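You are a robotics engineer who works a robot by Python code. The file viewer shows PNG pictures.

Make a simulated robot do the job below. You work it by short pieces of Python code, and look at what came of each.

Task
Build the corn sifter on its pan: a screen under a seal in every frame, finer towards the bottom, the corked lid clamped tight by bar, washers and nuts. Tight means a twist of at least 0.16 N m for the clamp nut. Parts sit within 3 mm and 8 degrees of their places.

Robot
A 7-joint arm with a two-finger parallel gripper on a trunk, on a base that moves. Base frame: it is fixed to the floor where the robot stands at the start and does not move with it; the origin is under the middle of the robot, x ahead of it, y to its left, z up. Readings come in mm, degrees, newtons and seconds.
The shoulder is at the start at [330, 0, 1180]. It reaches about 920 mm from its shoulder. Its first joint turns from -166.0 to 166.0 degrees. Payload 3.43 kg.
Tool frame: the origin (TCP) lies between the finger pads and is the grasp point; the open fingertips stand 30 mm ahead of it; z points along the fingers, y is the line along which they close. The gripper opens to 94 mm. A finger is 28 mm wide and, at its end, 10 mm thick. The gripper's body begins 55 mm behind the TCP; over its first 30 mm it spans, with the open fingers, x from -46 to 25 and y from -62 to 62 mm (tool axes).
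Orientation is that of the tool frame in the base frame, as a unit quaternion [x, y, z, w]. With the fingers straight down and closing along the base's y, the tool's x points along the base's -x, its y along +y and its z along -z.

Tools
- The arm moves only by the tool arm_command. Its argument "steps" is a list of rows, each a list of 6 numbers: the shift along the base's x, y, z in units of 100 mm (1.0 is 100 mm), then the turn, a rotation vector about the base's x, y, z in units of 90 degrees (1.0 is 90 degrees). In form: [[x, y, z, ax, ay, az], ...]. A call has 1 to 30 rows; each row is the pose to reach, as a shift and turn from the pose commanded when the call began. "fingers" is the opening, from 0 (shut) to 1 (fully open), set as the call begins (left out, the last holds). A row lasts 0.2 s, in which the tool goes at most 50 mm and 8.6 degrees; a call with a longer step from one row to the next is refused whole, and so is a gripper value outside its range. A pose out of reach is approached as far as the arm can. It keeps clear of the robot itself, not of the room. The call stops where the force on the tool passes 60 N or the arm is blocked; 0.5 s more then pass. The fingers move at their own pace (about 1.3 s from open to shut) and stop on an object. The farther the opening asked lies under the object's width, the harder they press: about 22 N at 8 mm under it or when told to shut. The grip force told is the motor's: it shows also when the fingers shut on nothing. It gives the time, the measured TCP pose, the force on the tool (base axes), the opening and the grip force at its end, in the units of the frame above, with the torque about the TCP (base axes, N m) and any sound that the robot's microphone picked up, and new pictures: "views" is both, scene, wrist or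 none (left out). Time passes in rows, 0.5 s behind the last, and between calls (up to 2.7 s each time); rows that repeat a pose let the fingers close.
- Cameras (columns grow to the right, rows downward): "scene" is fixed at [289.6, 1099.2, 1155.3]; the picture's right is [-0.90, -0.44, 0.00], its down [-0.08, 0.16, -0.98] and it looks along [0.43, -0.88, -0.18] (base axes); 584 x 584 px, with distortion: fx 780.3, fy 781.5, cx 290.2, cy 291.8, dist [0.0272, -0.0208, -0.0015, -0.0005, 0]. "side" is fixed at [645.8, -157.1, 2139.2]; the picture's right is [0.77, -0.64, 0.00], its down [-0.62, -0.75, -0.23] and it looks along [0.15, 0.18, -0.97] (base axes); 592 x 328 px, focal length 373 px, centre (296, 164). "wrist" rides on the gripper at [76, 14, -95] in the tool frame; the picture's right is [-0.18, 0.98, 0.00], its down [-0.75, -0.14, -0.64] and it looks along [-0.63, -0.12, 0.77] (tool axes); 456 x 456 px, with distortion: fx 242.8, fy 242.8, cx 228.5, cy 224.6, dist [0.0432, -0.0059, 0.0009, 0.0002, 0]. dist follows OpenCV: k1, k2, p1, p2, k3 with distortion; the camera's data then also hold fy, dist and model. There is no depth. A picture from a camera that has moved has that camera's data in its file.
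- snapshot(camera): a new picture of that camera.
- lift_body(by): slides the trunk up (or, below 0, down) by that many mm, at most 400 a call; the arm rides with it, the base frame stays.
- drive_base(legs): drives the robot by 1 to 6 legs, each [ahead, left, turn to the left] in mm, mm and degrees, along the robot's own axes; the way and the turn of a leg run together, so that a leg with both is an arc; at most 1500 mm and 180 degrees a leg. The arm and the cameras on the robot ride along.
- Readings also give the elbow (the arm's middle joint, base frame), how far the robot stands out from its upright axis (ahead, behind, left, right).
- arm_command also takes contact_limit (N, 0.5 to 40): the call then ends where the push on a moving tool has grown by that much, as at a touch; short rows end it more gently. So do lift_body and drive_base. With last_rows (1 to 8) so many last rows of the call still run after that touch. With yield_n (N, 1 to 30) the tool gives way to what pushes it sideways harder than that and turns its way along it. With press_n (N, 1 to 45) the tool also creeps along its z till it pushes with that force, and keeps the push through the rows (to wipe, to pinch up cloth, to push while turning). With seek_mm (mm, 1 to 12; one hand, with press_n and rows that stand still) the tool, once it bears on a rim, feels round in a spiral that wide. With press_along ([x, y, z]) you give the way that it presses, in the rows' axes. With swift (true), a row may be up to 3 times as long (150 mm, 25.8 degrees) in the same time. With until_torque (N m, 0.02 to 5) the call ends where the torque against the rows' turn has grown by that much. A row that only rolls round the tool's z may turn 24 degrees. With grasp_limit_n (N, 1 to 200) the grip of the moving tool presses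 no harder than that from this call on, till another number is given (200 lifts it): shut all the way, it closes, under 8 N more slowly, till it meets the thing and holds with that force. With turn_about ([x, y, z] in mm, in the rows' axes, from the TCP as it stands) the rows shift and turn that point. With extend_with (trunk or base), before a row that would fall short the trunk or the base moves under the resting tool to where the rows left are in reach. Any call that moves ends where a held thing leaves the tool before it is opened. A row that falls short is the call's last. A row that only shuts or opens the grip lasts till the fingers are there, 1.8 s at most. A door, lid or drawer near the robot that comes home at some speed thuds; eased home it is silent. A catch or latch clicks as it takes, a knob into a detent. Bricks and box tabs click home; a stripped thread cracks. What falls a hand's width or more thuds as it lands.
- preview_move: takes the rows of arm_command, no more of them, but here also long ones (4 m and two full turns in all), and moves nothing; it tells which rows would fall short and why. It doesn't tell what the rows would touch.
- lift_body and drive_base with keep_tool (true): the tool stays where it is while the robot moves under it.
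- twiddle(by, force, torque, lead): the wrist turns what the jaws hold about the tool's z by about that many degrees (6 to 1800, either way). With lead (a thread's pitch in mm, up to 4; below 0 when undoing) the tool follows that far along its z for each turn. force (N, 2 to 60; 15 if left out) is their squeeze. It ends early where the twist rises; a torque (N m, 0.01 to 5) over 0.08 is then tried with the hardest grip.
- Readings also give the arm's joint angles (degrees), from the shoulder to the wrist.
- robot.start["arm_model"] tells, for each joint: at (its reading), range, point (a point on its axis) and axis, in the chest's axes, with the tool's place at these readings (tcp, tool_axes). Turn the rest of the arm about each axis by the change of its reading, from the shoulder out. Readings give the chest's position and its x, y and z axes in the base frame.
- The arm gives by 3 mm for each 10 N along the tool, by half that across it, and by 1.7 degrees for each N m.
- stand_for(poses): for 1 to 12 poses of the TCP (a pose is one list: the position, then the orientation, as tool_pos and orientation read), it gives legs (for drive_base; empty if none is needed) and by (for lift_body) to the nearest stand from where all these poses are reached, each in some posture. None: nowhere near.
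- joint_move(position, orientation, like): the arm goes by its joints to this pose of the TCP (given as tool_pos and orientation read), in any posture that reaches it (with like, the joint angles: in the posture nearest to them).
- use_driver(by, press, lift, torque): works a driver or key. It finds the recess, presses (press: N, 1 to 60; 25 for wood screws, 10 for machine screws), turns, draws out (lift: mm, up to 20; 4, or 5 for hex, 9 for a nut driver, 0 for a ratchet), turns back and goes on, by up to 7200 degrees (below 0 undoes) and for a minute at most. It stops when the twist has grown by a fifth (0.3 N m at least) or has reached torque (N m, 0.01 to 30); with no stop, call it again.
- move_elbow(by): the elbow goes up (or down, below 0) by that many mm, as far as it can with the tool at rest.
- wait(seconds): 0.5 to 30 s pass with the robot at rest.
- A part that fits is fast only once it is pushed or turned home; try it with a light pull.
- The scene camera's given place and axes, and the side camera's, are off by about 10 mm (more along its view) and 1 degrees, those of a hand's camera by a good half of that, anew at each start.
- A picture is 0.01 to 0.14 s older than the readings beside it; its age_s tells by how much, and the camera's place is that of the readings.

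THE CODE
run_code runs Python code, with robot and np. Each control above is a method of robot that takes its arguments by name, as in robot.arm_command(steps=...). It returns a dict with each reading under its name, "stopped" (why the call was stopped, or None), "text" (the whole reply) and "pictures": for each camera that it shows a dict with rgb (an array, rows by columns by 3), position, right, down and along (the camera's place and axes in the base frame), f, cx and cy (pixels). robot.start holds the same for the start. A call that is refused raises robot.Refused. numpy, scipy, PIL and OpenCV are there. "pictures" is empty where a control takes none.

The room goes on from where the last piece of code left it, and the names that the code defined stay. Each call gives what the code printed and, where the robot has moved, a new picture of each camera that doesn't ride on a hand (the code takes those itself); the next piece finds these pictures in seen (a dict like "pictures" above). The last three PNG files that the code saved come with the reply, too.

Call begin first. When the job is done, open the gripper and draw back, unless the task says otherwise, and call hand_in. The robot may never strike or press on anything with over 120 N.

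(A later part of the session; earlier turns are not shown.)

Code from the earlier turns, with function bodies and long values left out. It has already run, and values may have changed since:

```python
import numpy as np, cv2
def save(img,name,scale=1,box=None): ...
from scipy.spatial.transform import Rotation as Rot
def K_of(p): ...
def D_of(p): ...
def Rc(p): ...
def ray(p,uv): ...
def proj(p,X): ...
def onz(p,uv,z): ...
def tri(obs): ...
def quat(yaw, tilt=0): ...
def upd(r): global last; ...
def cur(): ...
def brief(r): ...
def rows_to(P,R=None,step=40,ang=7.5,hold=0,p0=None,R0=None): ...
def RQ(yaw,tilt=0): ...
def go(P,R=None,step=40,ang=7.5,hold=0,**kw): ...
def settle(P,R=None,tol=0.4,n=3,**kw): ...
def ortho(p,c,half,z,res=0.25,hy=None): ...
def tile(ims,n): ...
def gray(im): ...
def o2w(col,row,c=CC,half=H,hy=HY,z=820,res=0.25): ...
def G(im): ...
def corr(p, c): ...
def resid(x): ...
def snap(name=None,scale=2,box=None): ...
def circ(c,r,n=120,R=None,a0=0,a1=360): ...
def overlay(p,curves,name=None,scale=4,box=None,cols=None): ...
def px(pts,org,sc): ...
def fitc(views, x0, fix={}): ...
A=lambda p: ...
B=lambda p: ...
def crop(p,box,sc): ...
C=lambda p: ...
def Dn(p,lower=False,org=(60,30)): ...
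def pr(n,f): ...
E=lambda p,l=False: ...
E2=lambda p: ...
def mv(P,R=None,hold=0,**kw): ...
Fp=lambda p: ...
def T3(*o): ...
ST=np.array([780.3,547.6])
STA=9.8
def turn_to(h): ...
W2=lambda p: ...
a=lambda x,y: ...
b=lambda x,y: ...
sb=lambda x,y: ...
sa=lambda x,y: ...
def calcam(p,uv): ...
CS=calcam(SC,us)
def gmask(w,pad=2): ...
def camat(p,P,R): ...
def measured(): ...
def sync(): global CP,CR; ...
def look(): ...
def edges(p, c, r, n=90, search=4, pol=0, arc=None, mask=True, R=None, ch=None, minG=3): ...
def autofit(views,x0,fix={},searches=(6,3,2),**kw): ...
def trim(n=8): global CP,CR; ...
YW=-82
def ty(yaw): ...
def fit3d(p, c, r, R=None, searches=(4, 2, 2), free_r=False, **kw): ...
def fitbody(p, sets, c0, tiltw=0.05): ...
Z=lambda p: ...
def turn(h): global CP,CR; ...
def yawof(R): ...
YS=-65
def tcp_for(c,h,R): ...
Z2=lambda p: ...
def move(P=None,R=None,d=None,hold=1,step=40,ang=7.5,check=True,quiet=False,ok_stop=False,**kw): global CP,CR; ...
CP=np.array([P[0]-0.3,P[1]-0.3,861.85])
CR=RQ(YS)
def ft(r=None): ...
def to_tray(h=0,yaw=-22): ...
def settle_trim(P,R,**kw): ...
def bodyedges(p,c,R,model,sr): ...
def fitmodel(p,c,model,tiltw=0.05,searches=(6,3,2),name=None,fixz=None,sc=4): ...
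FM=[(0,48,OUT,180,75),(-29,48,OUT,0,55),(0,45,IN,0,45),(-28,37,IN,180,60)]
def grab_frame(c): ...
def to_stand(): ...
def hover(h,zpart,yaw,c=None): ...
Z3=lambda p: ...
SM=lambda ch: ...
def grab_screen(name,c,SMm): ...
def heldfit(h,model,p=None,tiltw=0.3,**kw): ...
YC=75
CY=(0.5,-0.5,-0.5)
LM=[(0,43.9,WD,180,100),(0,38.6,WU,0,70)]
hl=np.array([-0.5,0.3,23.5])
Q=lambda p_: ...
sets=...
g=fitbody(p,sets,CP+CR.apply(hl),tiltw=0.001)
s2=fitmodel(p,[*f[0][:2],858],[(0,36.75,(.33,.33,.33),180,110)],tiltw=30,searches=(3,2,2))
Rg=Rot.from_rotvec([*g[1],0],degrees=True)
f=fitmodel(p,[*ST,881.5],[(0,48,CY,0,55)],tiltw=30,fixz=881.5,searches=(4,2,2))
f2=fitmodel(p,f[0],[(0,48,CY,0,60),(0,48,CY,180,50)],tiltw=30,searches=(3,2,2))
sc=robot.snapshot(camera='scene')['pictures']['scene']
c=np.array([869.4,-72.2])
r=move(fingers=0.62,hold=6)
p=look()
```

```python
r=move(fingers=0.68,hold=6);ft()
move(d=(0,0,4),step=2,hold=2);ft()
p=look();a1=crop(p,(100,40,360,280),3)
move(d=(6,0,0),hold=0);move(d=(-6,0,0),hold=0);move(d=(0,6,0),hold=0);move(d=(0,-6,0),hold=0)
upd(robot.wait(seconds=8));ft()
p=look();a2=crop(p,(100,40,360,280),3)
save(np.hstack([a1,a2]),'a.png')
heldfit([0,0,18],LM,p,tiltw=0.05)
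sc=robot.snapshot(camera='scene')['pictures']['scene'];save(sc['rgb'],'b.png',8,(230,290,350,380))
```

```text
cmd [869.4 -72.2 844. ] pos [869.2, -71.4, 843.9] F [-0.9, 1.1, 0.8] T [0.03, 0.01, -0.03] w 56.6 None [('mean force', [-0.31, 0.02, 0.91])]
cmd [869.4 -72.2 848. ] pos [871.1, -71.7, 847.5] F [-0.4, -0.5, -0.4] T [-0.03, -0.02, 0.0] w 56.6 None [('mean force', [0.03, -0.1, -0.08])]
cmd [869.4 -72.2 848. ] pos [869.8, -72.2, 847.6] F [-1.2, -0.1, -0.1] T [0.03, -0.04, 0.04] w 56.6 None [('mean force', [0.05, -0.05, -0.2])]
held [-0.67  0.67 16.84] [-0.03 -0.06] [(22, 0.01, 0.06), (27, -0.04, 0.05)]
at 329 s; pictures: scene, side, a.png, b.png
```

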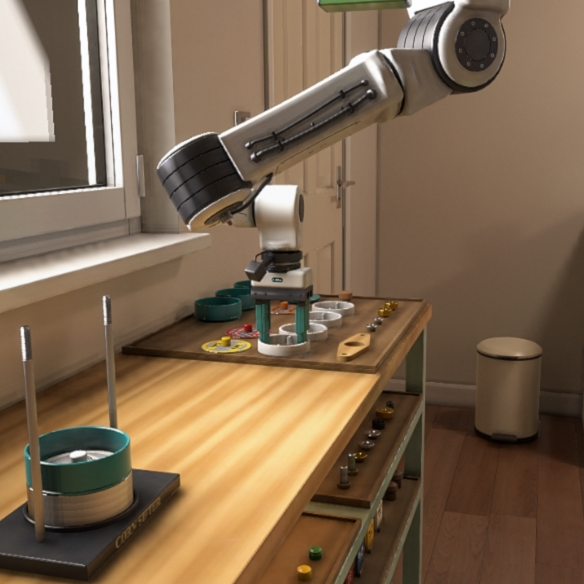

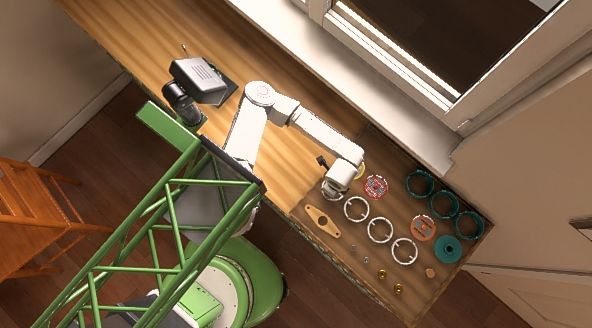

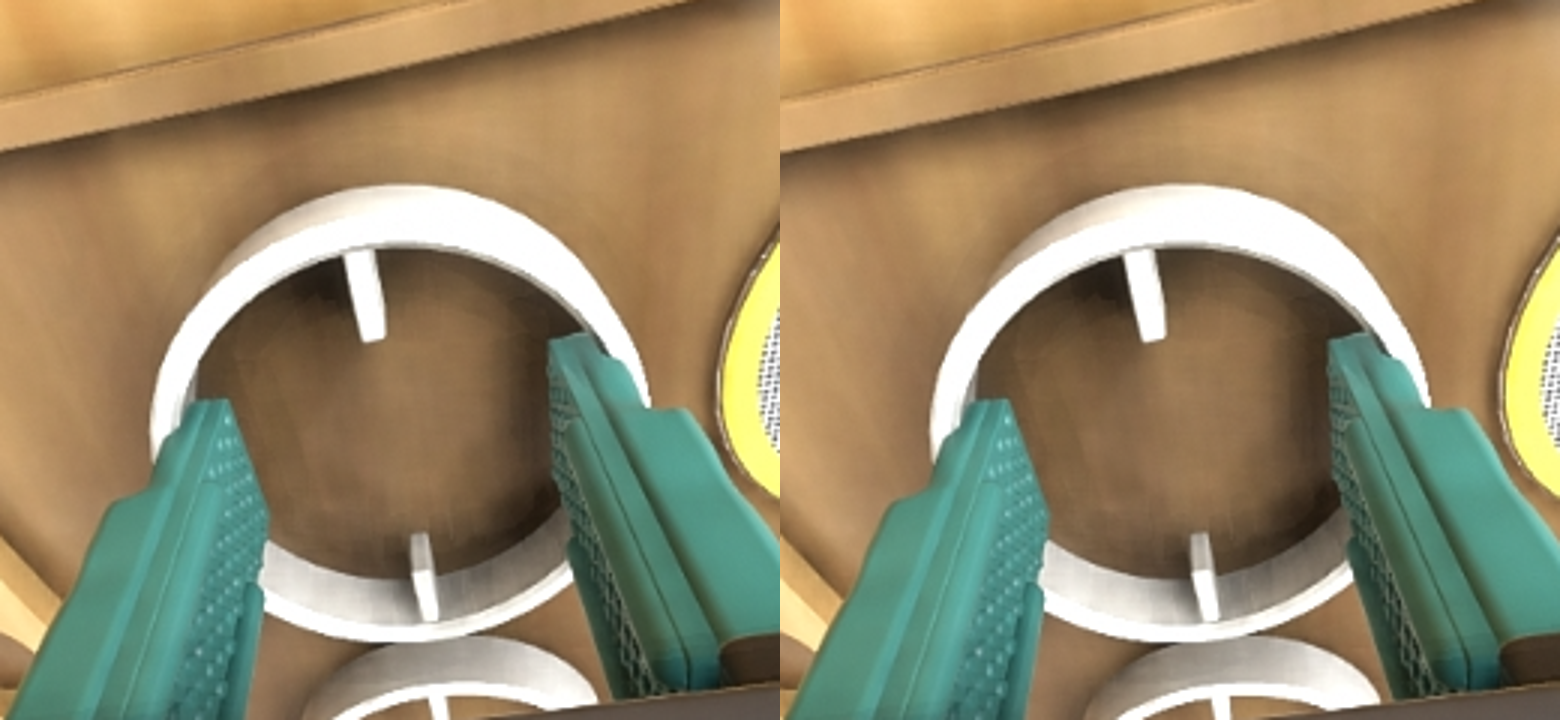

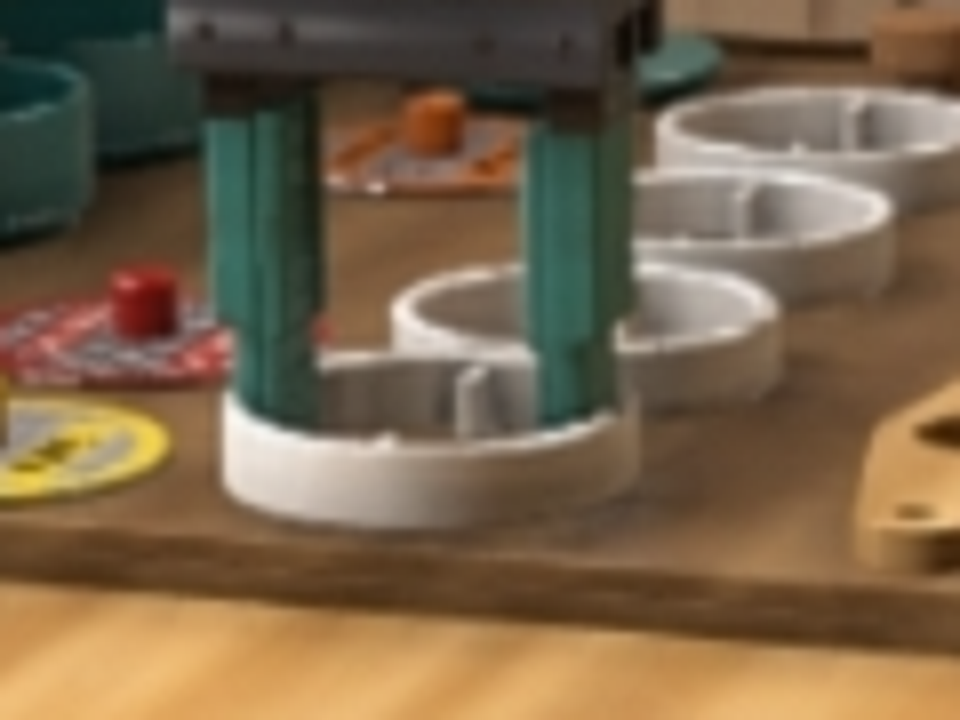

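```python
hl=np.array([-0.9,0.5,18.0])
move(d=(0,0,70),hold=0)
def align(h,ztop,model,gaps,below,c0=None,gain=0.8,name='a.png',tol=0.4,rr=44):
    # gaps: heights of the held part's underside over the rim; below: underside below h point
    c=np.array([*(ST if c0 is None else c0),ztop],float);d=np.zeros(3)
    for i,gp in enumerate(gaps):
        z=ztop+gp+below+h[2]
        move([CP[0]+d[0]*gain,CP[1]+d[1]*gain,z],hold=2,contact_limit=3,step=12)
        p=look();f=fitmodel(p,c,model(gp),tiltw=30,fixz=ztop,searches=(6,3,2) if i==0 else (4,2,2));c=f[0]
        d=c-(CP+CR.apply(h));print(gp,c,f[2],'d',d[:2].round(2),'tool',CR.inv().apply(d)[:2].round(2))
        if np.linalg.norm(d[:2])>5: raise Exception('far off')
    for k in range(3):
        if np.linalg.norm(d[:2])<tol: break
        move(d=(d[0]*gain,d[1]*gain,0),hold=2)
        p=look();f=fitmodel(p,c,model(gp),tiltw=30,fixz=ztop,searches=(3,2,2));c=f[0]
        d=c-(CP+CR.apply(h));print(' fine',c,f[2],'d',d[:2].round(2))
    overlay(p,[circ(c,48),circ(CP+CR.apply(h),rr)],name,5)
    return c,d
to_stand()
print(hover(hl,881+18+45,YC))
heldfit(hl,LM,tiltw=0.05)
near=lambda gp:[(0,48,CY,0,65 if gp>30 else 55)]
c,d=align(hl,881,near,[45,20,8,3],18)
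sc=robot.snapshot(camera='scene')['pictures']['scene']
overlay(corr(sc,CS),[circ([*ST,881],48)],'b.png',5,(0,340,200,584))
```

```text
[-0.6  -0.    0.35 -0.03  0.23  0.03]
held [-0.48  0.59 16.15] [-0.46  0.45] [(22, 0.02, 0.11), (24, 0.02, 0.08)]
45 [777.56 548.97 881.  ] [(32, 0.05, 0.21)] d [-2.74  1.37] tool [-0.61  3.  ]
20 [777.53 548.33 881.  ] [(26, 0.02, 0.12)] d [-0.58 -0.37] tool [0.5  0.46]
8 [777.43 549.3  881.  ] [(26, 0.01, 0.08)] d [-0.22  0.9 ] tool [-0.81  0.44]
3 [777.14 548.71 881.  ] [(26, 0.01, 0.12)] d [-0.33 -0.41] tool [0.48 0.22]
 fine [777.18 549.67 881.  ] [(27, 0.01, 0.12)] d [-0.03  0.88]
 fine [777.57 549.2  881.  ] [(26, 0.01, 0.11)] d [ 0.38 -0.29]
 fine [777.4  549.69 881.  ] [(27, -0.0, 0.11)] d [-0.09  0.43]
at 355 s; pictures: scene, side, a.png, b.png
```

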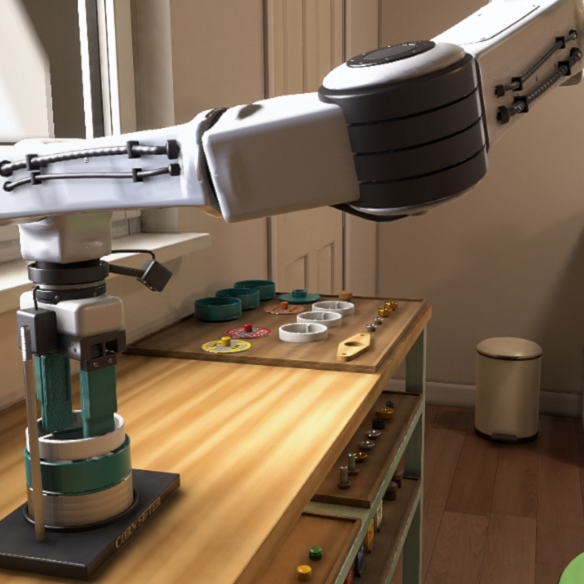

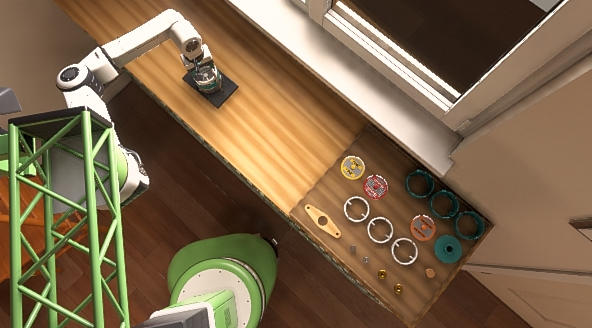

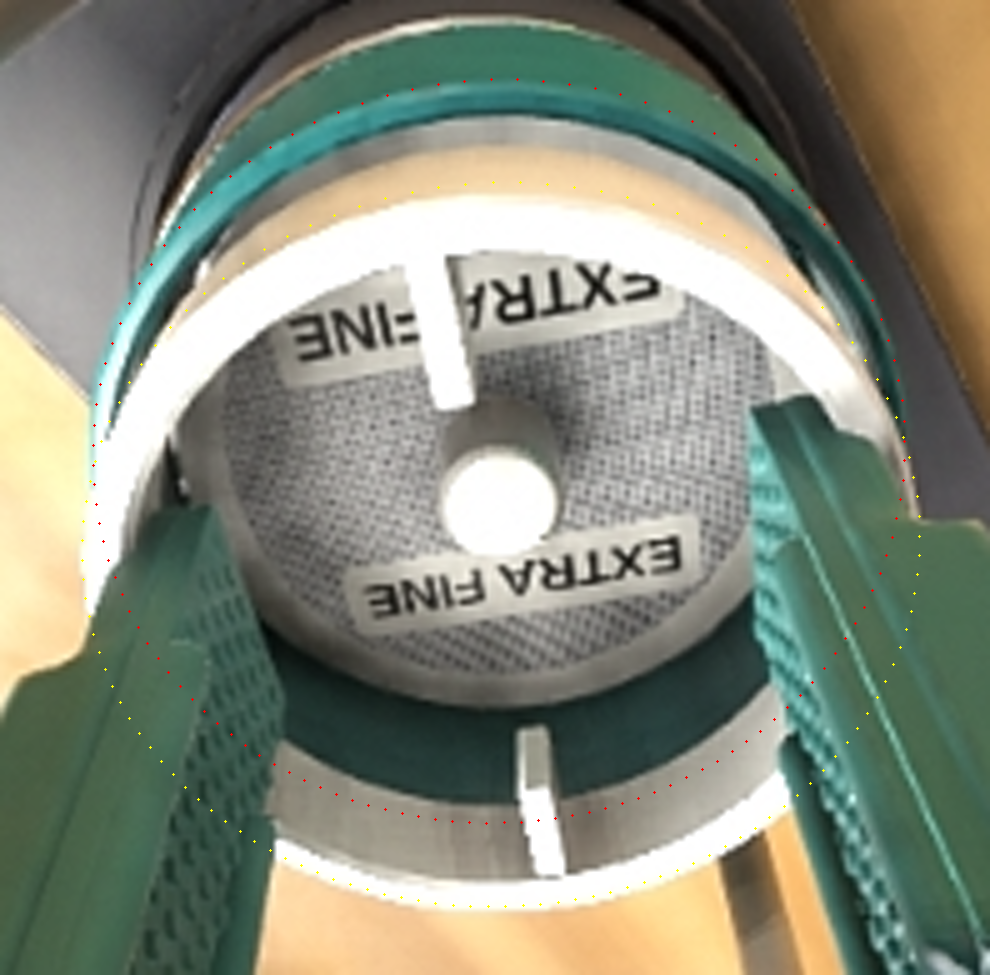

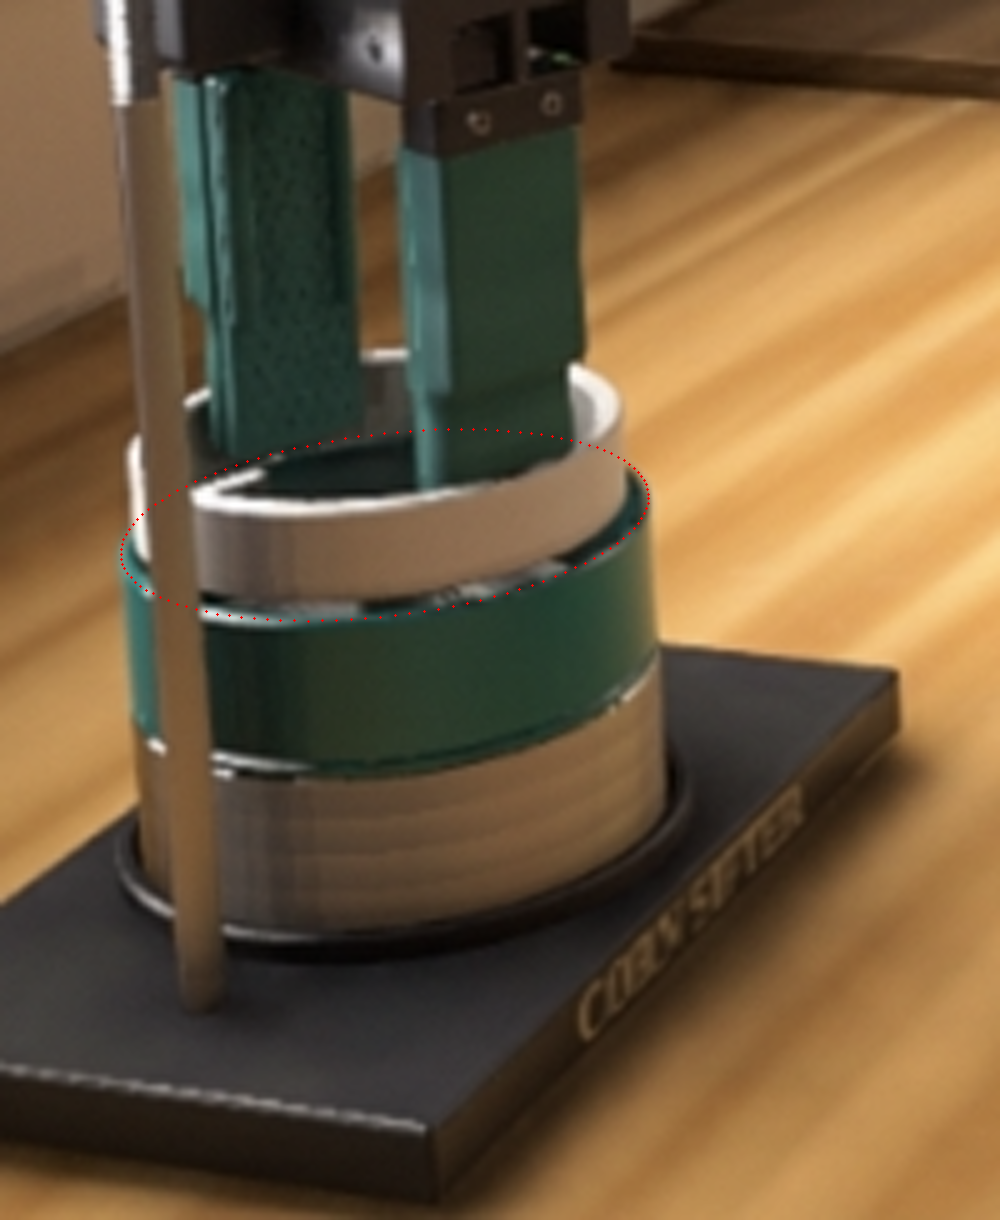

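```python
r=move(d=(0,-0.2,-8),hold=2,step=1,contact_limit=1.5,ok_stop=True,check=False);ft()
p=look();heldfit(hl,LM,p,tiltw=0.05);save(p['rgb'],'a.png',4,(100,40,360,280))
if not r['stopped']:
    r=move(d=(0,0,-25),hold=1,step=1.5,contact_limit=3,ok_stop=True,check=False);ft();print('seal bottom z',CP[2]-36)
    p=look();save(p['rgb'],'b.png',4,(100,40,360,280))
```

```text
cmd [777.7 548.2 916.5] pos [776.9, 548.2, 916.6] F [0.0, -1.3, 0.7] T [0.03, 0.01, 0.02] w 56.6 stopped in row 7: the force on the tool  [('stopped in row 7', "the force on the tool changed by as much as was asked; the commanded pose now lies on the row's line, as far along as the tool got")]
held [-0.53  0.54 16.62] [0.01 0.32] [(22, 0.01, 0.1), (27, -0.01, 0.05)]
at 359 s; pictures: scene, side, a.png
```

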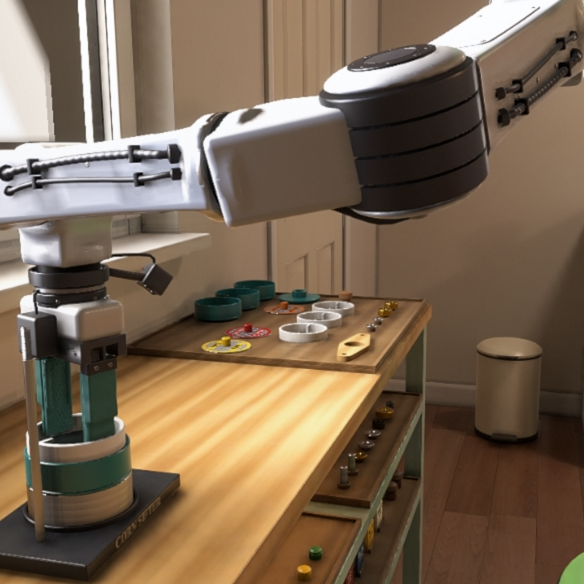

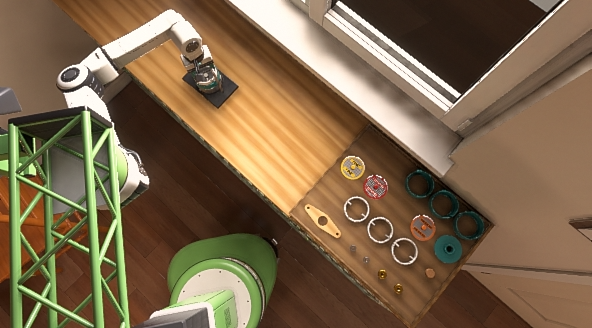

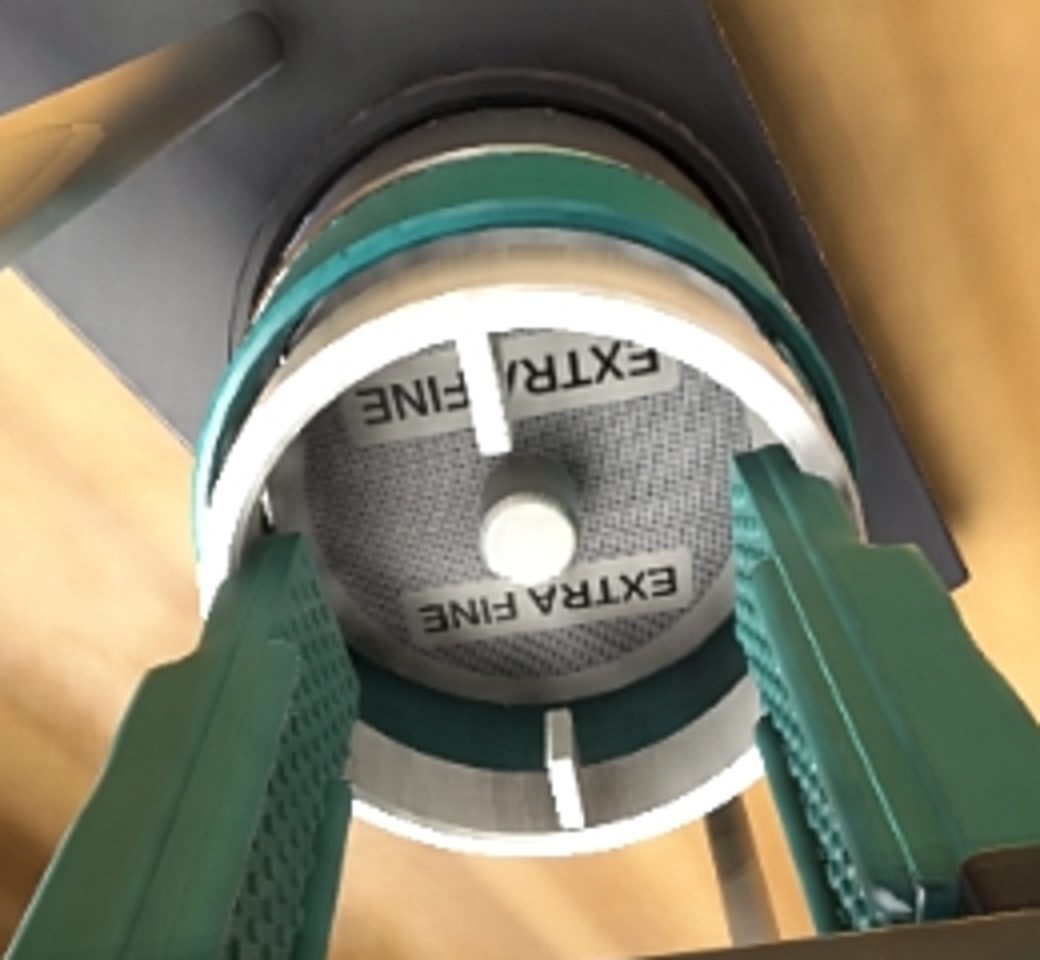

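```python
f=fitmodel(p,c,near(0),tiltw=30,fixz=881,searches=(3,2,2));print('at touch',CR.inv().apply(f[0]-CP))
move(d=(0,0,1.5),hold=1)
move(d=CR.apply([1.2,0,0]),hold=2);ft()
p=look();f=fitmodel(p,c,near(0),tiltw=30,fixz=881,searches=(3,2,2));print('shifted',CR.inv().apply(f[0]-CP))
r=move(d=(0,0,-8),hold=2,step=1,contact_limit=1.5,ok_stop=True,check=False);ft()
p=look();save(p['rgb'],'a.png',4,(100,40,360,280))
f=fitmodel(p,c,near(0),tiltw=30,fixz=881,searches=(3,2,2));print('in',CR.inv().apply(f[0]-CP))
if not r['stopped']:
    r=move(d=(0,0,-22),hold=1,step=1.5,contact_limit=3,ok_stop=True,check=False);ft();print('seal bottom z',CP[2]-36)
    p=look();save(p['rgb'],'b.png',4,(100,40,360,280))
```

```text
at touch [-1.10245533  0.12260483 35.52940417]
cmd [777.4 547.  918. ] pos [777.5, 549.2, 917.2] F [-0.5, -0.1, -0.1] T [-0.03, 0.01, -0.02] w 56.6 None [('mean force', [-0.01, -0.4, -0.25])]
shifted [-1.49643984 -0.26936332 37.02940417]
cmd [777.4 547.  910. ] pos [778.1, 548.3, 910.0] F [0.1, 0.0, 0.1] T [0.0, 0.02, 0.03] w 56.6 None [('mean force', [-0.22, -0.06, -0.26])]
in [-1.76532624  0.04079809 29.02940417]
cmd [777.4 547.  893.3] pos [778.0, 546.5, 893.3] F [0.1, -0.1, 1.0] T [-0.04, 0.02, -0.02] w 56.6 stopped in row 13: the force on the tool [('stopped in row 13', "the force on the tool changed by as much as was asked; the commanded pose now lies on the row's line, as far along as the tool got")]
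seal bottom z 857.2945768537454
at 368 s; pictures: scene, side, a.png, b.png
```

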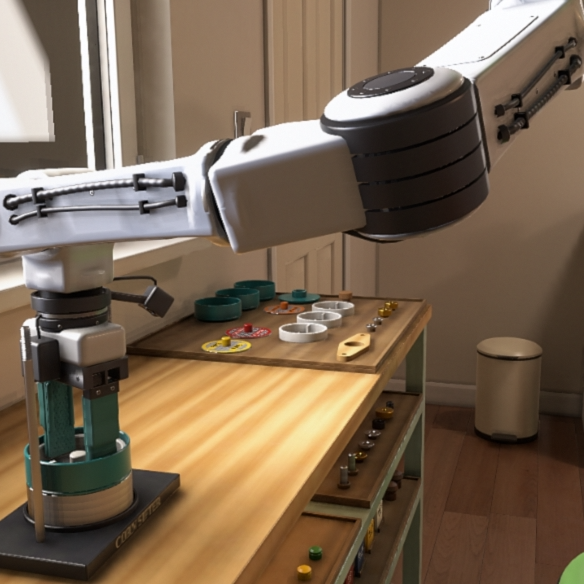

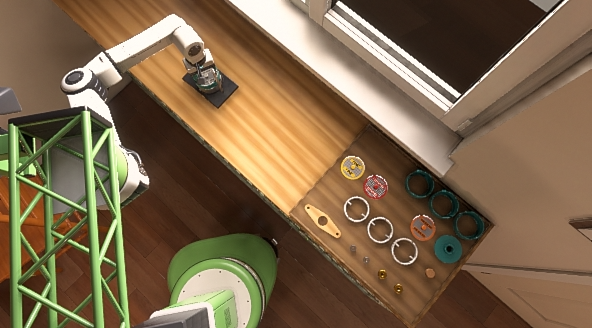

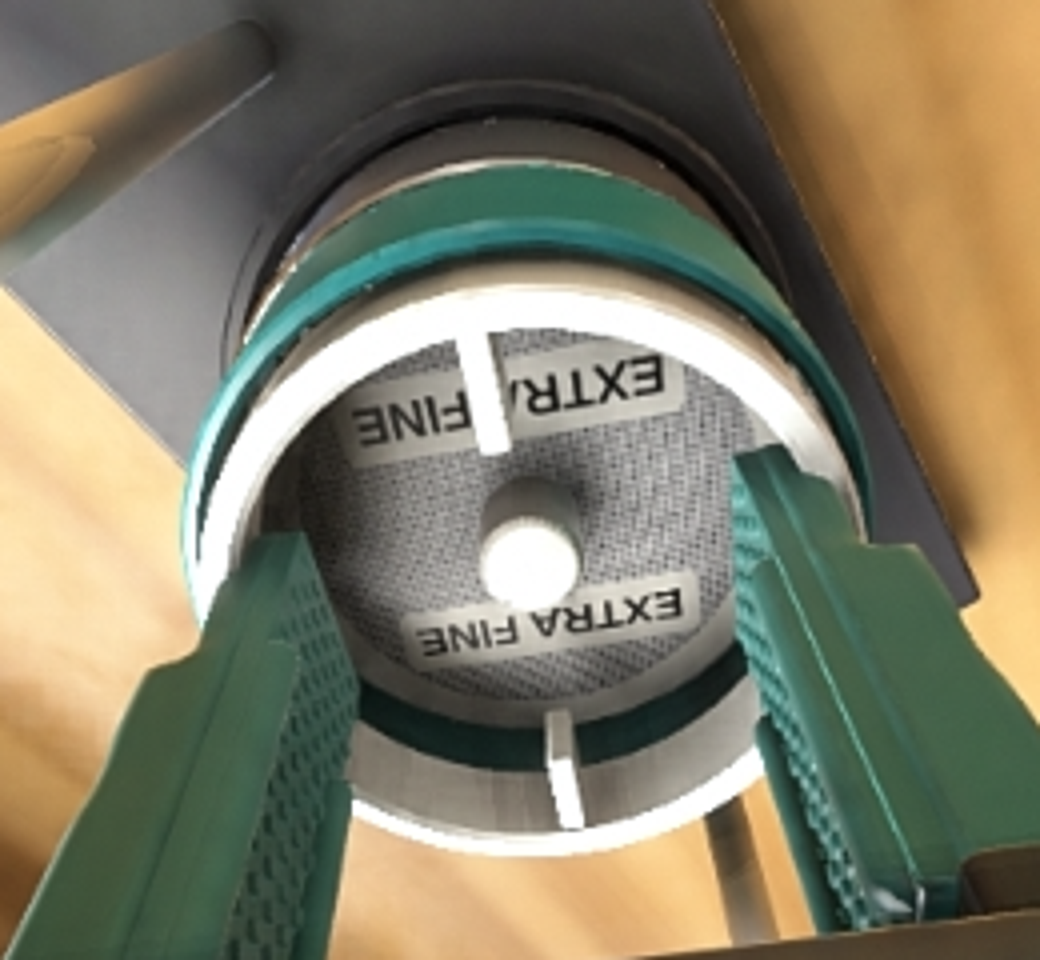

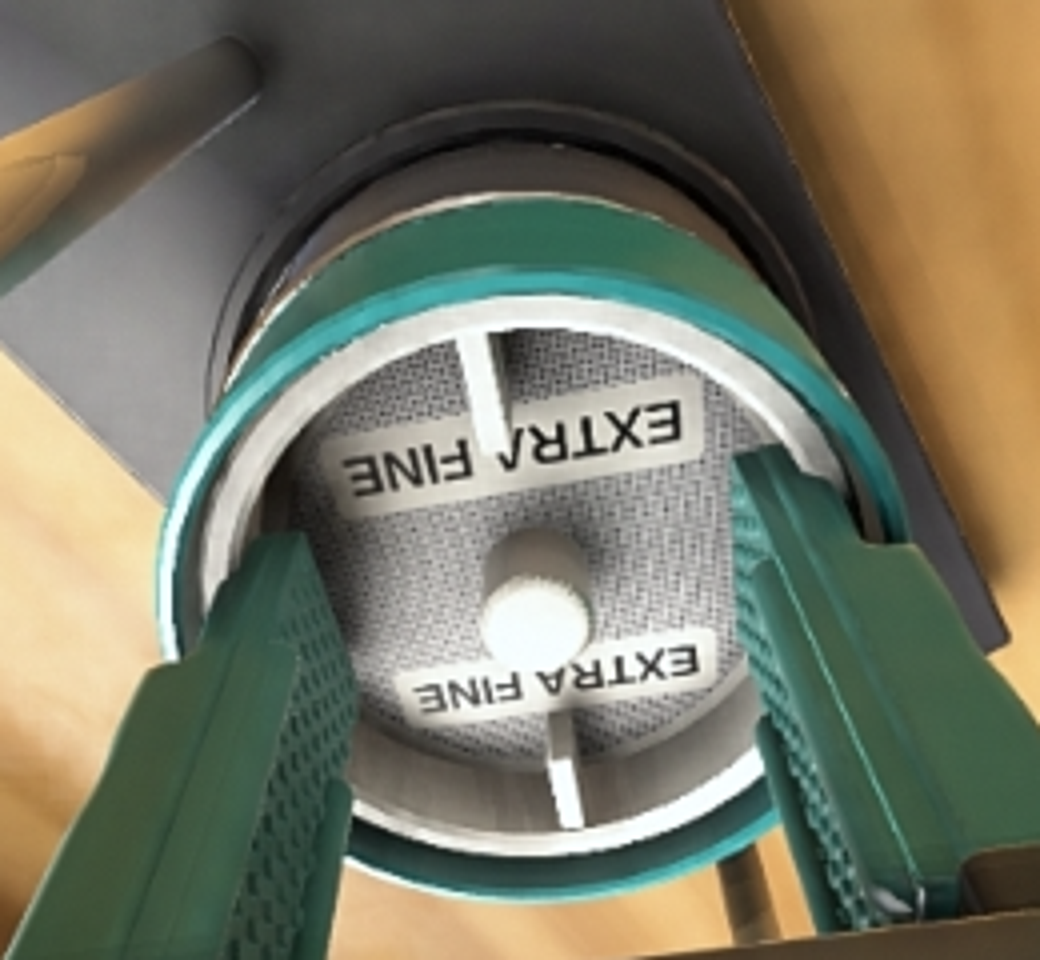

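```python
move(d=(0,0,0.7),hold=1)
move(d=CR.apply([1.5,0,0]),hold=2);ft()
move(d=CR.apply([-0.7,0,0]),hold=1)
move(d=(0,0,-2),hold=4);ft()
move(d=(0,0,1.5),hold=1)
move(fingers=0.45,hold=6);ft()
move(d=(0,0,40),step=10,hold=2,contact_limit=3)
p=look()
f=fitmodel(p,[*ST,881],[(0,48,CY,0,180)],tiltw=30,searches=(5,2,2));print('frame',f)
fn=fitmodel(p,f[0],near(0),tiltw=30,fixz=881,searches=(3,2,2));print('near',fn)
overlay(p,[circ(f[0],48)],'a.png',5)
def survey(ztop,name='b.png'):
    move([CP[0],CP[1],1075],hold=0)
    move([ST[0]+12,ST[1]+2,1075],RQ(9.8),fingers=1,hold=2)
    move(d=(0,0,-10),hold=3)
    p=look()
    f=fitmodel(p,[*ST,ztop],[(0,48,CY,0,180)],tiltw=30,fixz=ztop,searches=(5,2,2))
    tips=[autofit([p],[*t,1010.3,3.6],{2:1010.3},searches=(6,3,2),n=40,mask=False)[0] for t in ([768.6,614.6],[791.8,480.5])]
    overlay(p,[circ(f[0],48)]+[circ(t[:3],t[3],16) for t in tips],name,4)
    print('survey',f,np.round(tips,1),'offset from rod middle',(f[0][:2]-(tips[0][:2]+tips[1][:2])/2).round(2))
    return p
pp=survey(881)
```

```text
cmd [777.  545.6 894. ] pos [777.9, 544.9, 893.8] F [0.1, 1.1, 0.2] T [0.0, 0.02, 0.0] w 56.6 None [('mean force', [0.64, 0.89, -0.03])]
cmd [777.2 546.2 892. ] pos [778.6, 546.2, 894.2] F [0.2, 1.7, 3.3] T [-0.17, -0.03, 0.01] w 56.6 None [('mean force', [0.8, 0.67, 3.76])]
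cmd [777.2 546.2 893.5] pos [777.7, 547.4, 893.5] F [0.7, -0.1, 0.7] T [0.01, -0.02, 0.02] w 42.4 None [('mean force', [-0.04, 0.04, 0.04])]
frame (array([778.12, 548.47, 881.36]), array([0., 0.]), [(58, 0.01, 0.14)])
near (array([778.49, 548.49, 881.  ]), array([-0.,  0.]), [(27, -0.0, 0.19)])
survey (array([777.74, 548.56, 881.  ]), array([-0., -0.]), [(85, 0.05, 0.09)]) [[ 767.9  614.4 1010.3    3. ]
 [ 791.1  480.3 1010.3    3. ]] offset from rod middle [-1.76  1.21]
at 383 s; pictures: scene, side, a.png, b.png
```

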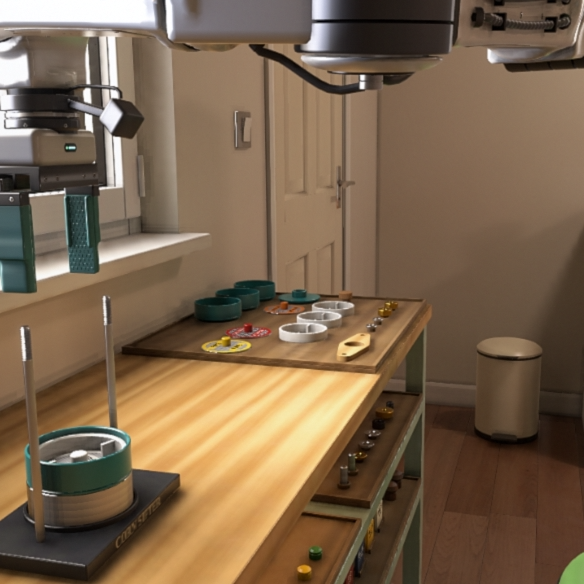

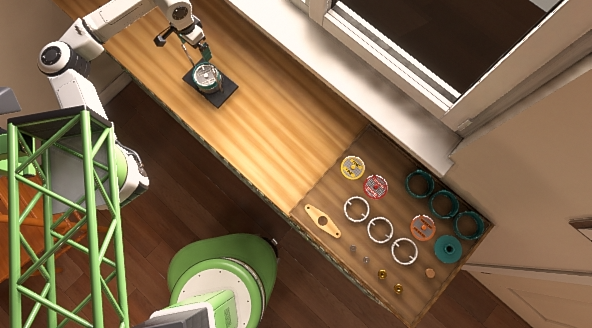

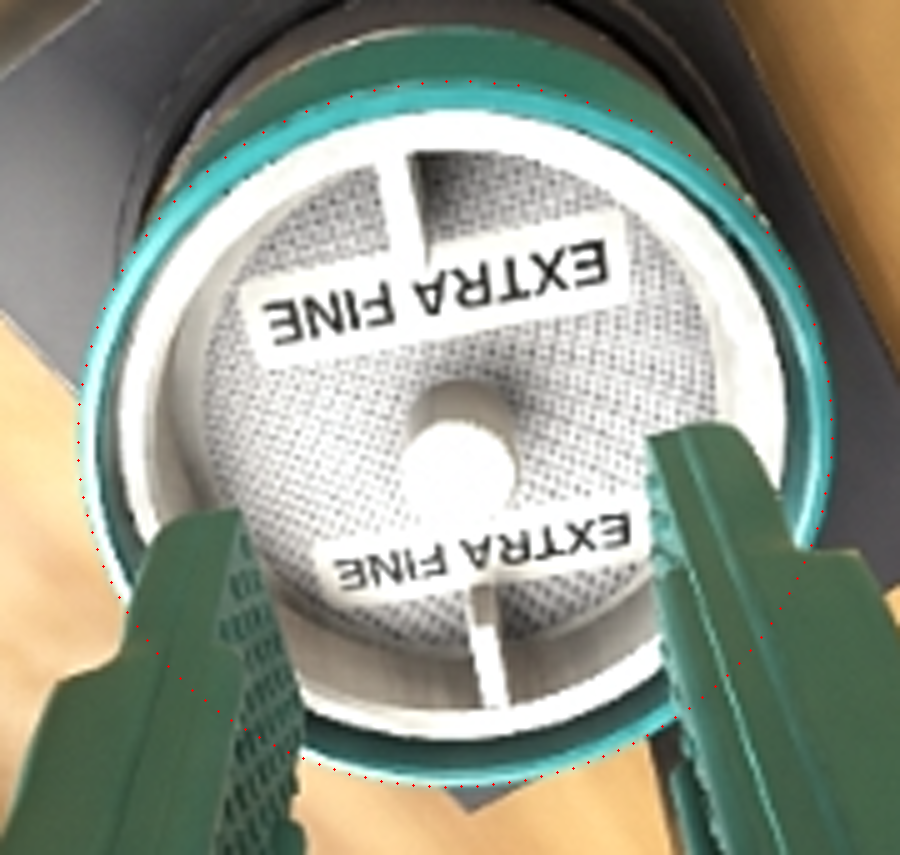

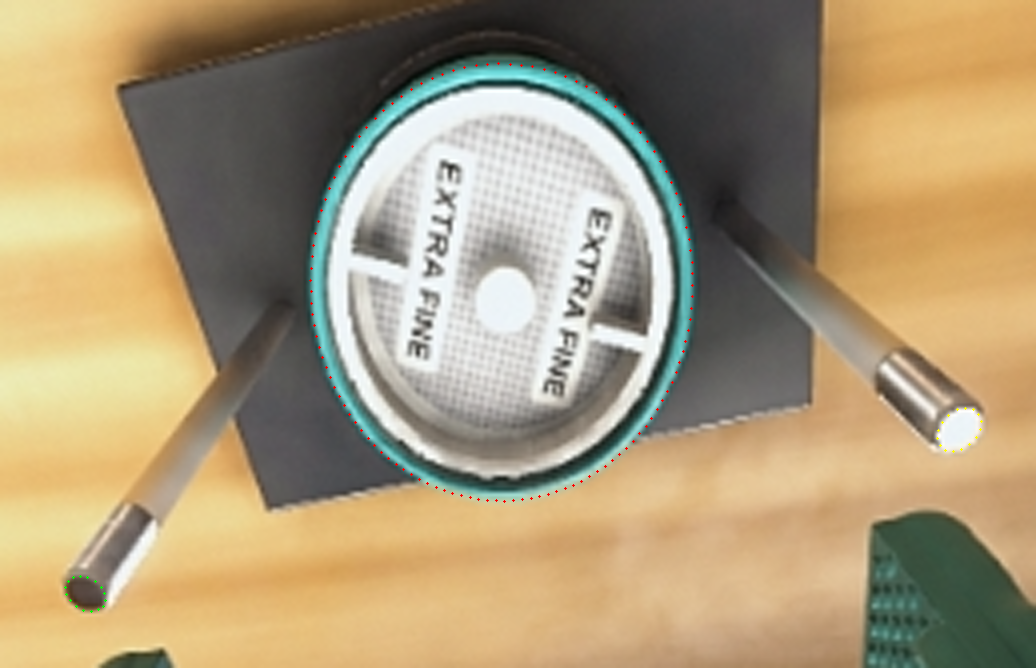

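```python
def corners(p,z=818.3):
    a_=np.radians(STA);u=np.array([-np.sin(a_),np.cos(a_),0]);n=np.array([np.cos(a_),np.sin(a_),0])
    g=cv2.cvtColor(p['rgb'],cv2.COLOR_RGB2GRAY).astype(np.float32);out={}
    for su in(-1,1):
        for sn in(-1,1):
            X=np.array([*ST,z])+su*94*u+sn*59.3*n;uv=proj(p,X)[0]
            if uv.min()<6 or uv.max()>450: continue
            q=cv2.cornerSubPix(g,uv.astype(np.float32).reshape(1,1,2),(4,4),(-1,-1),(3,40,0.01)).reshape(2)
            W=onz(p,q,z);out[(su,sn)]=W[:2];print((su,sn),W.round(1),(W-X)[:2].round(1))
    return out
cc=corners(pp)
to_tray(0)
def goto_frame(c):
    g=c-46*ty(YW)
    move([g[0]-40,g[1]-6,920],RQ(YW),fingers=0.25,hold=0)
    print(settle_trim([g[0]-5,g[1],888],RQ(YW)))
    f=fitmodel(look(),c,FM,tiltw=30,name='b.png');print(f)
    if np.linalg.norm(f[0]-c)>5: raise Exception('far')
    return f[0]
c=goto_frame(np.array([1111.5,-258.5,844]))
hf,ht=grab_frame(c)
```

```text
(-1, -1) [736.3 444.5 818.3] [-1.5 -0.4]
(-1, 1) [851.8 465.1 818.3] [-2.9  0. ]
(1, 1) [819.5 650.6 818.3] [-3.2  0.3]
[ 0.15 -1.3  -0.8   0.08 -0.03  0.15]
(array([1113.08, -259.07,  843.21]), array([0., 0.]), [(26, 0.04, 0.08), (27, 0.04, 0.07), (24, -0.07, 0.14), (24, -0.11, 0.18)])
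down (array([1113.48, -260.49,  843.37]), array([0., 0.]), [(23, 0.09, 0.1), (28, -0.05, 0.1), (24, 0.04, 0.07), (20, -0.25, 0.27)])
cmd [1068.1 -266.9  853.2] pos [1067.4, -265.3, 854.5] F [0.1, 0.0, 1.7] T [-0.03, 0.03, -0.02] w 4.4 None [('mean force', [-0.36, 0.14, 1.02])]
cmd [ 959.2 -282.4  951.2] pos [959.5, -280.2, 952.9] F [-0.5, 0.4, -1.1] T [0.03, 0.07, 0.02] w 4.3 None [('mean force', [-0.27, 0.38, -0.83])]
held (array([1004.89, -275.83,  940.75]), array([ 0.15, -0.37]), [(28, 0.06, 0.15), (27, -0.07, 0.11), (20, 0.02, 0.17), (27, -0.41, 0.46)]) [ 0.   45.8   9.84] [ 0.13 46.13 10.46]
at 403 s; pictures: scene, side, b.png, a.png
```

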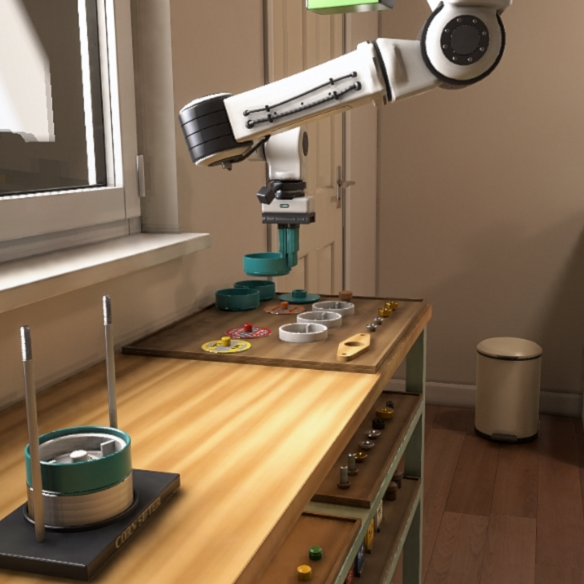

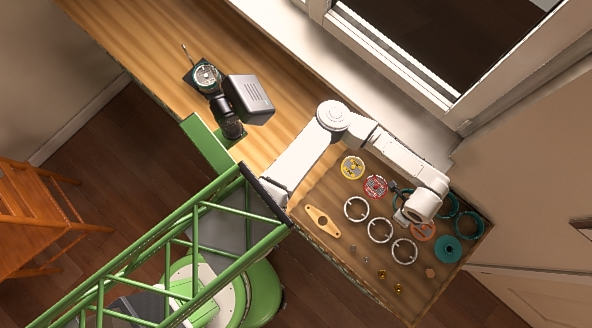

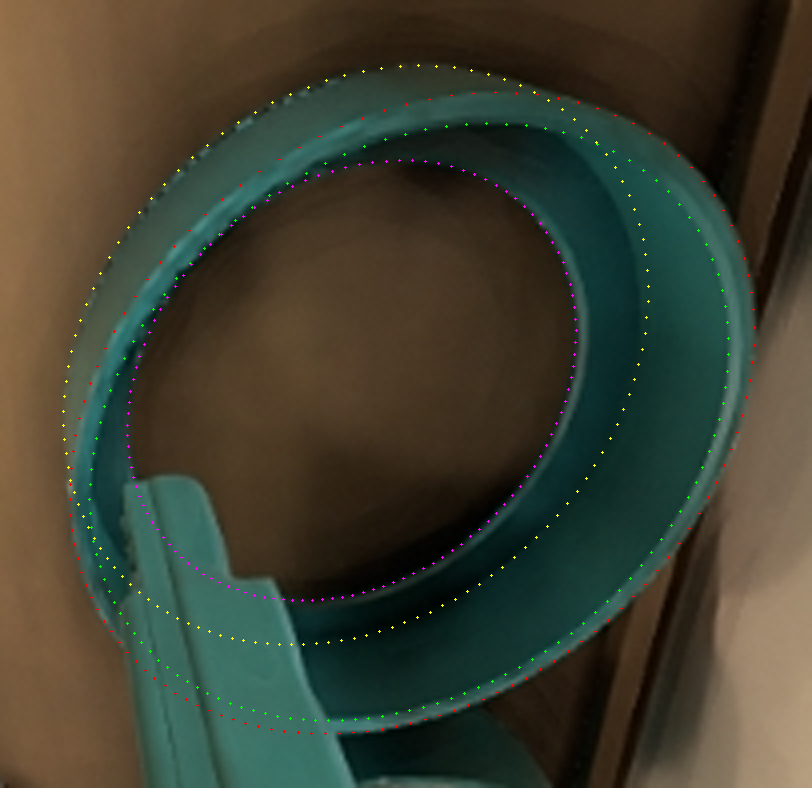

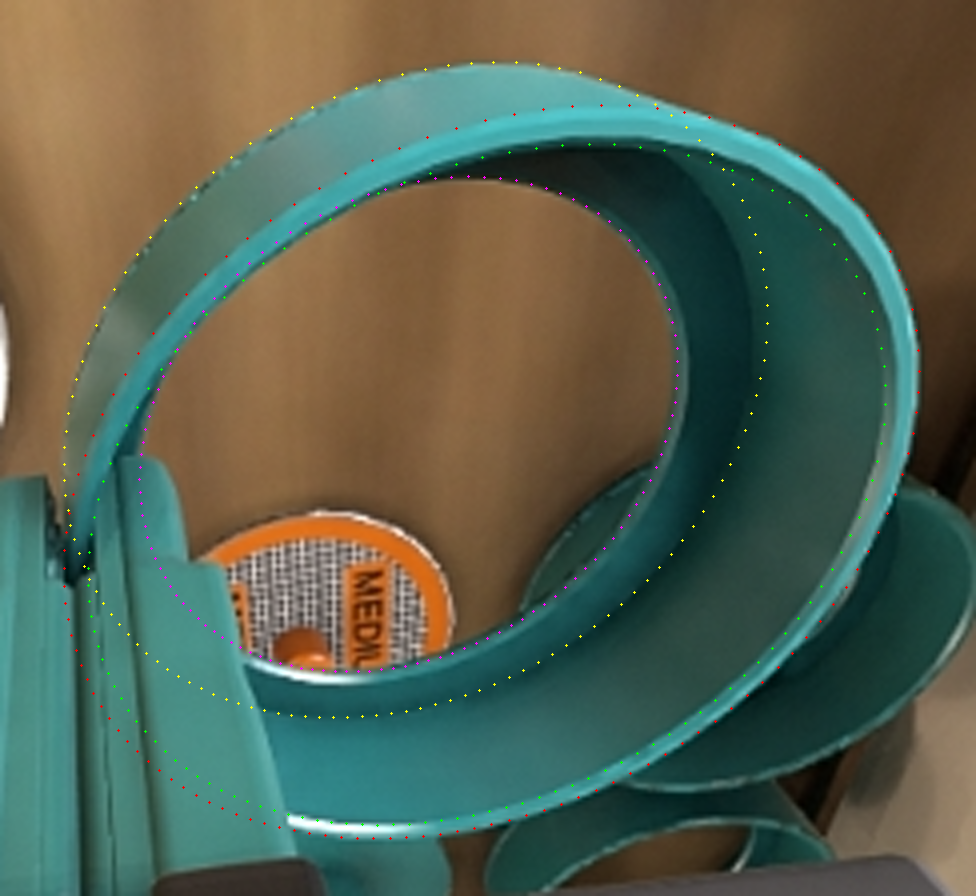

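```python
def heldnear(h,p=None,half=55):
    p=p or look();c=CP+CR.apply(h)
    f=fitmodel(p,c,[(0,48,CY,0,half)],tiltw=30,fixz=c[2],searches=(2.5,2,2));return CR.inv().apply(f[0]-CP),f[2]
to_stand()
print(hover(hf,881+36+45,YS))
print(hf,heldnear(hf));heldfit(hf,FM,tiltw=0.05)
hn=heldnear(hf)[0]
nearF=lambda gp:[(0,48,CY,0,55 if gp>25 else 45)]
c,d=align(hn,881,nearF,[45,28,15],36,tol=0.5,rr=48)
sc=robot.snapshot(camera='scene')['pictures']['scene']
overlay(corr(sc,CS),[circ([*ST,881],48),circ([*ST,CP[2]-hf[2]],48)],'b.png',5,(0,340,200,584))
```

```text
[-2.92  1.08 -0.35  0.02  0.02  0.07]
[ 0.12520191 46.13064253 10.46      ] (array([-0.34268293, 47.18134885, 10.46      ]), [(22, 0.01, 0.15)])
held [ 0.23 45.67  9.36] [0.58 0.71] [(29, 0.15, 0.17), (18, -0.33, 0.41), (17, 0.11, 0.12), (28, -0.27, 0.27)]
45 [778.23 547.86 881.  ] [(28, 0.02, 0.17)] d [-3.21  0.24] tool [ 1.57 -2.81]
28 [778.7  548.46 881.  ] [(28, 0.01, 0.16)] d [-0.17  0.65] tool [0.66 0.12]
15 [779.32 547.4  881.  ] [(24, 0.04, 0.22)] d [ 0.59 -0.93] tool [-1.09  0.14]
 fine [778.93 547.79 881.  ] [(24, 0.02, 0.16)] d [-0.27  0.2 ]
at 421 s; pictures: scene, side, a.png, b.png
```

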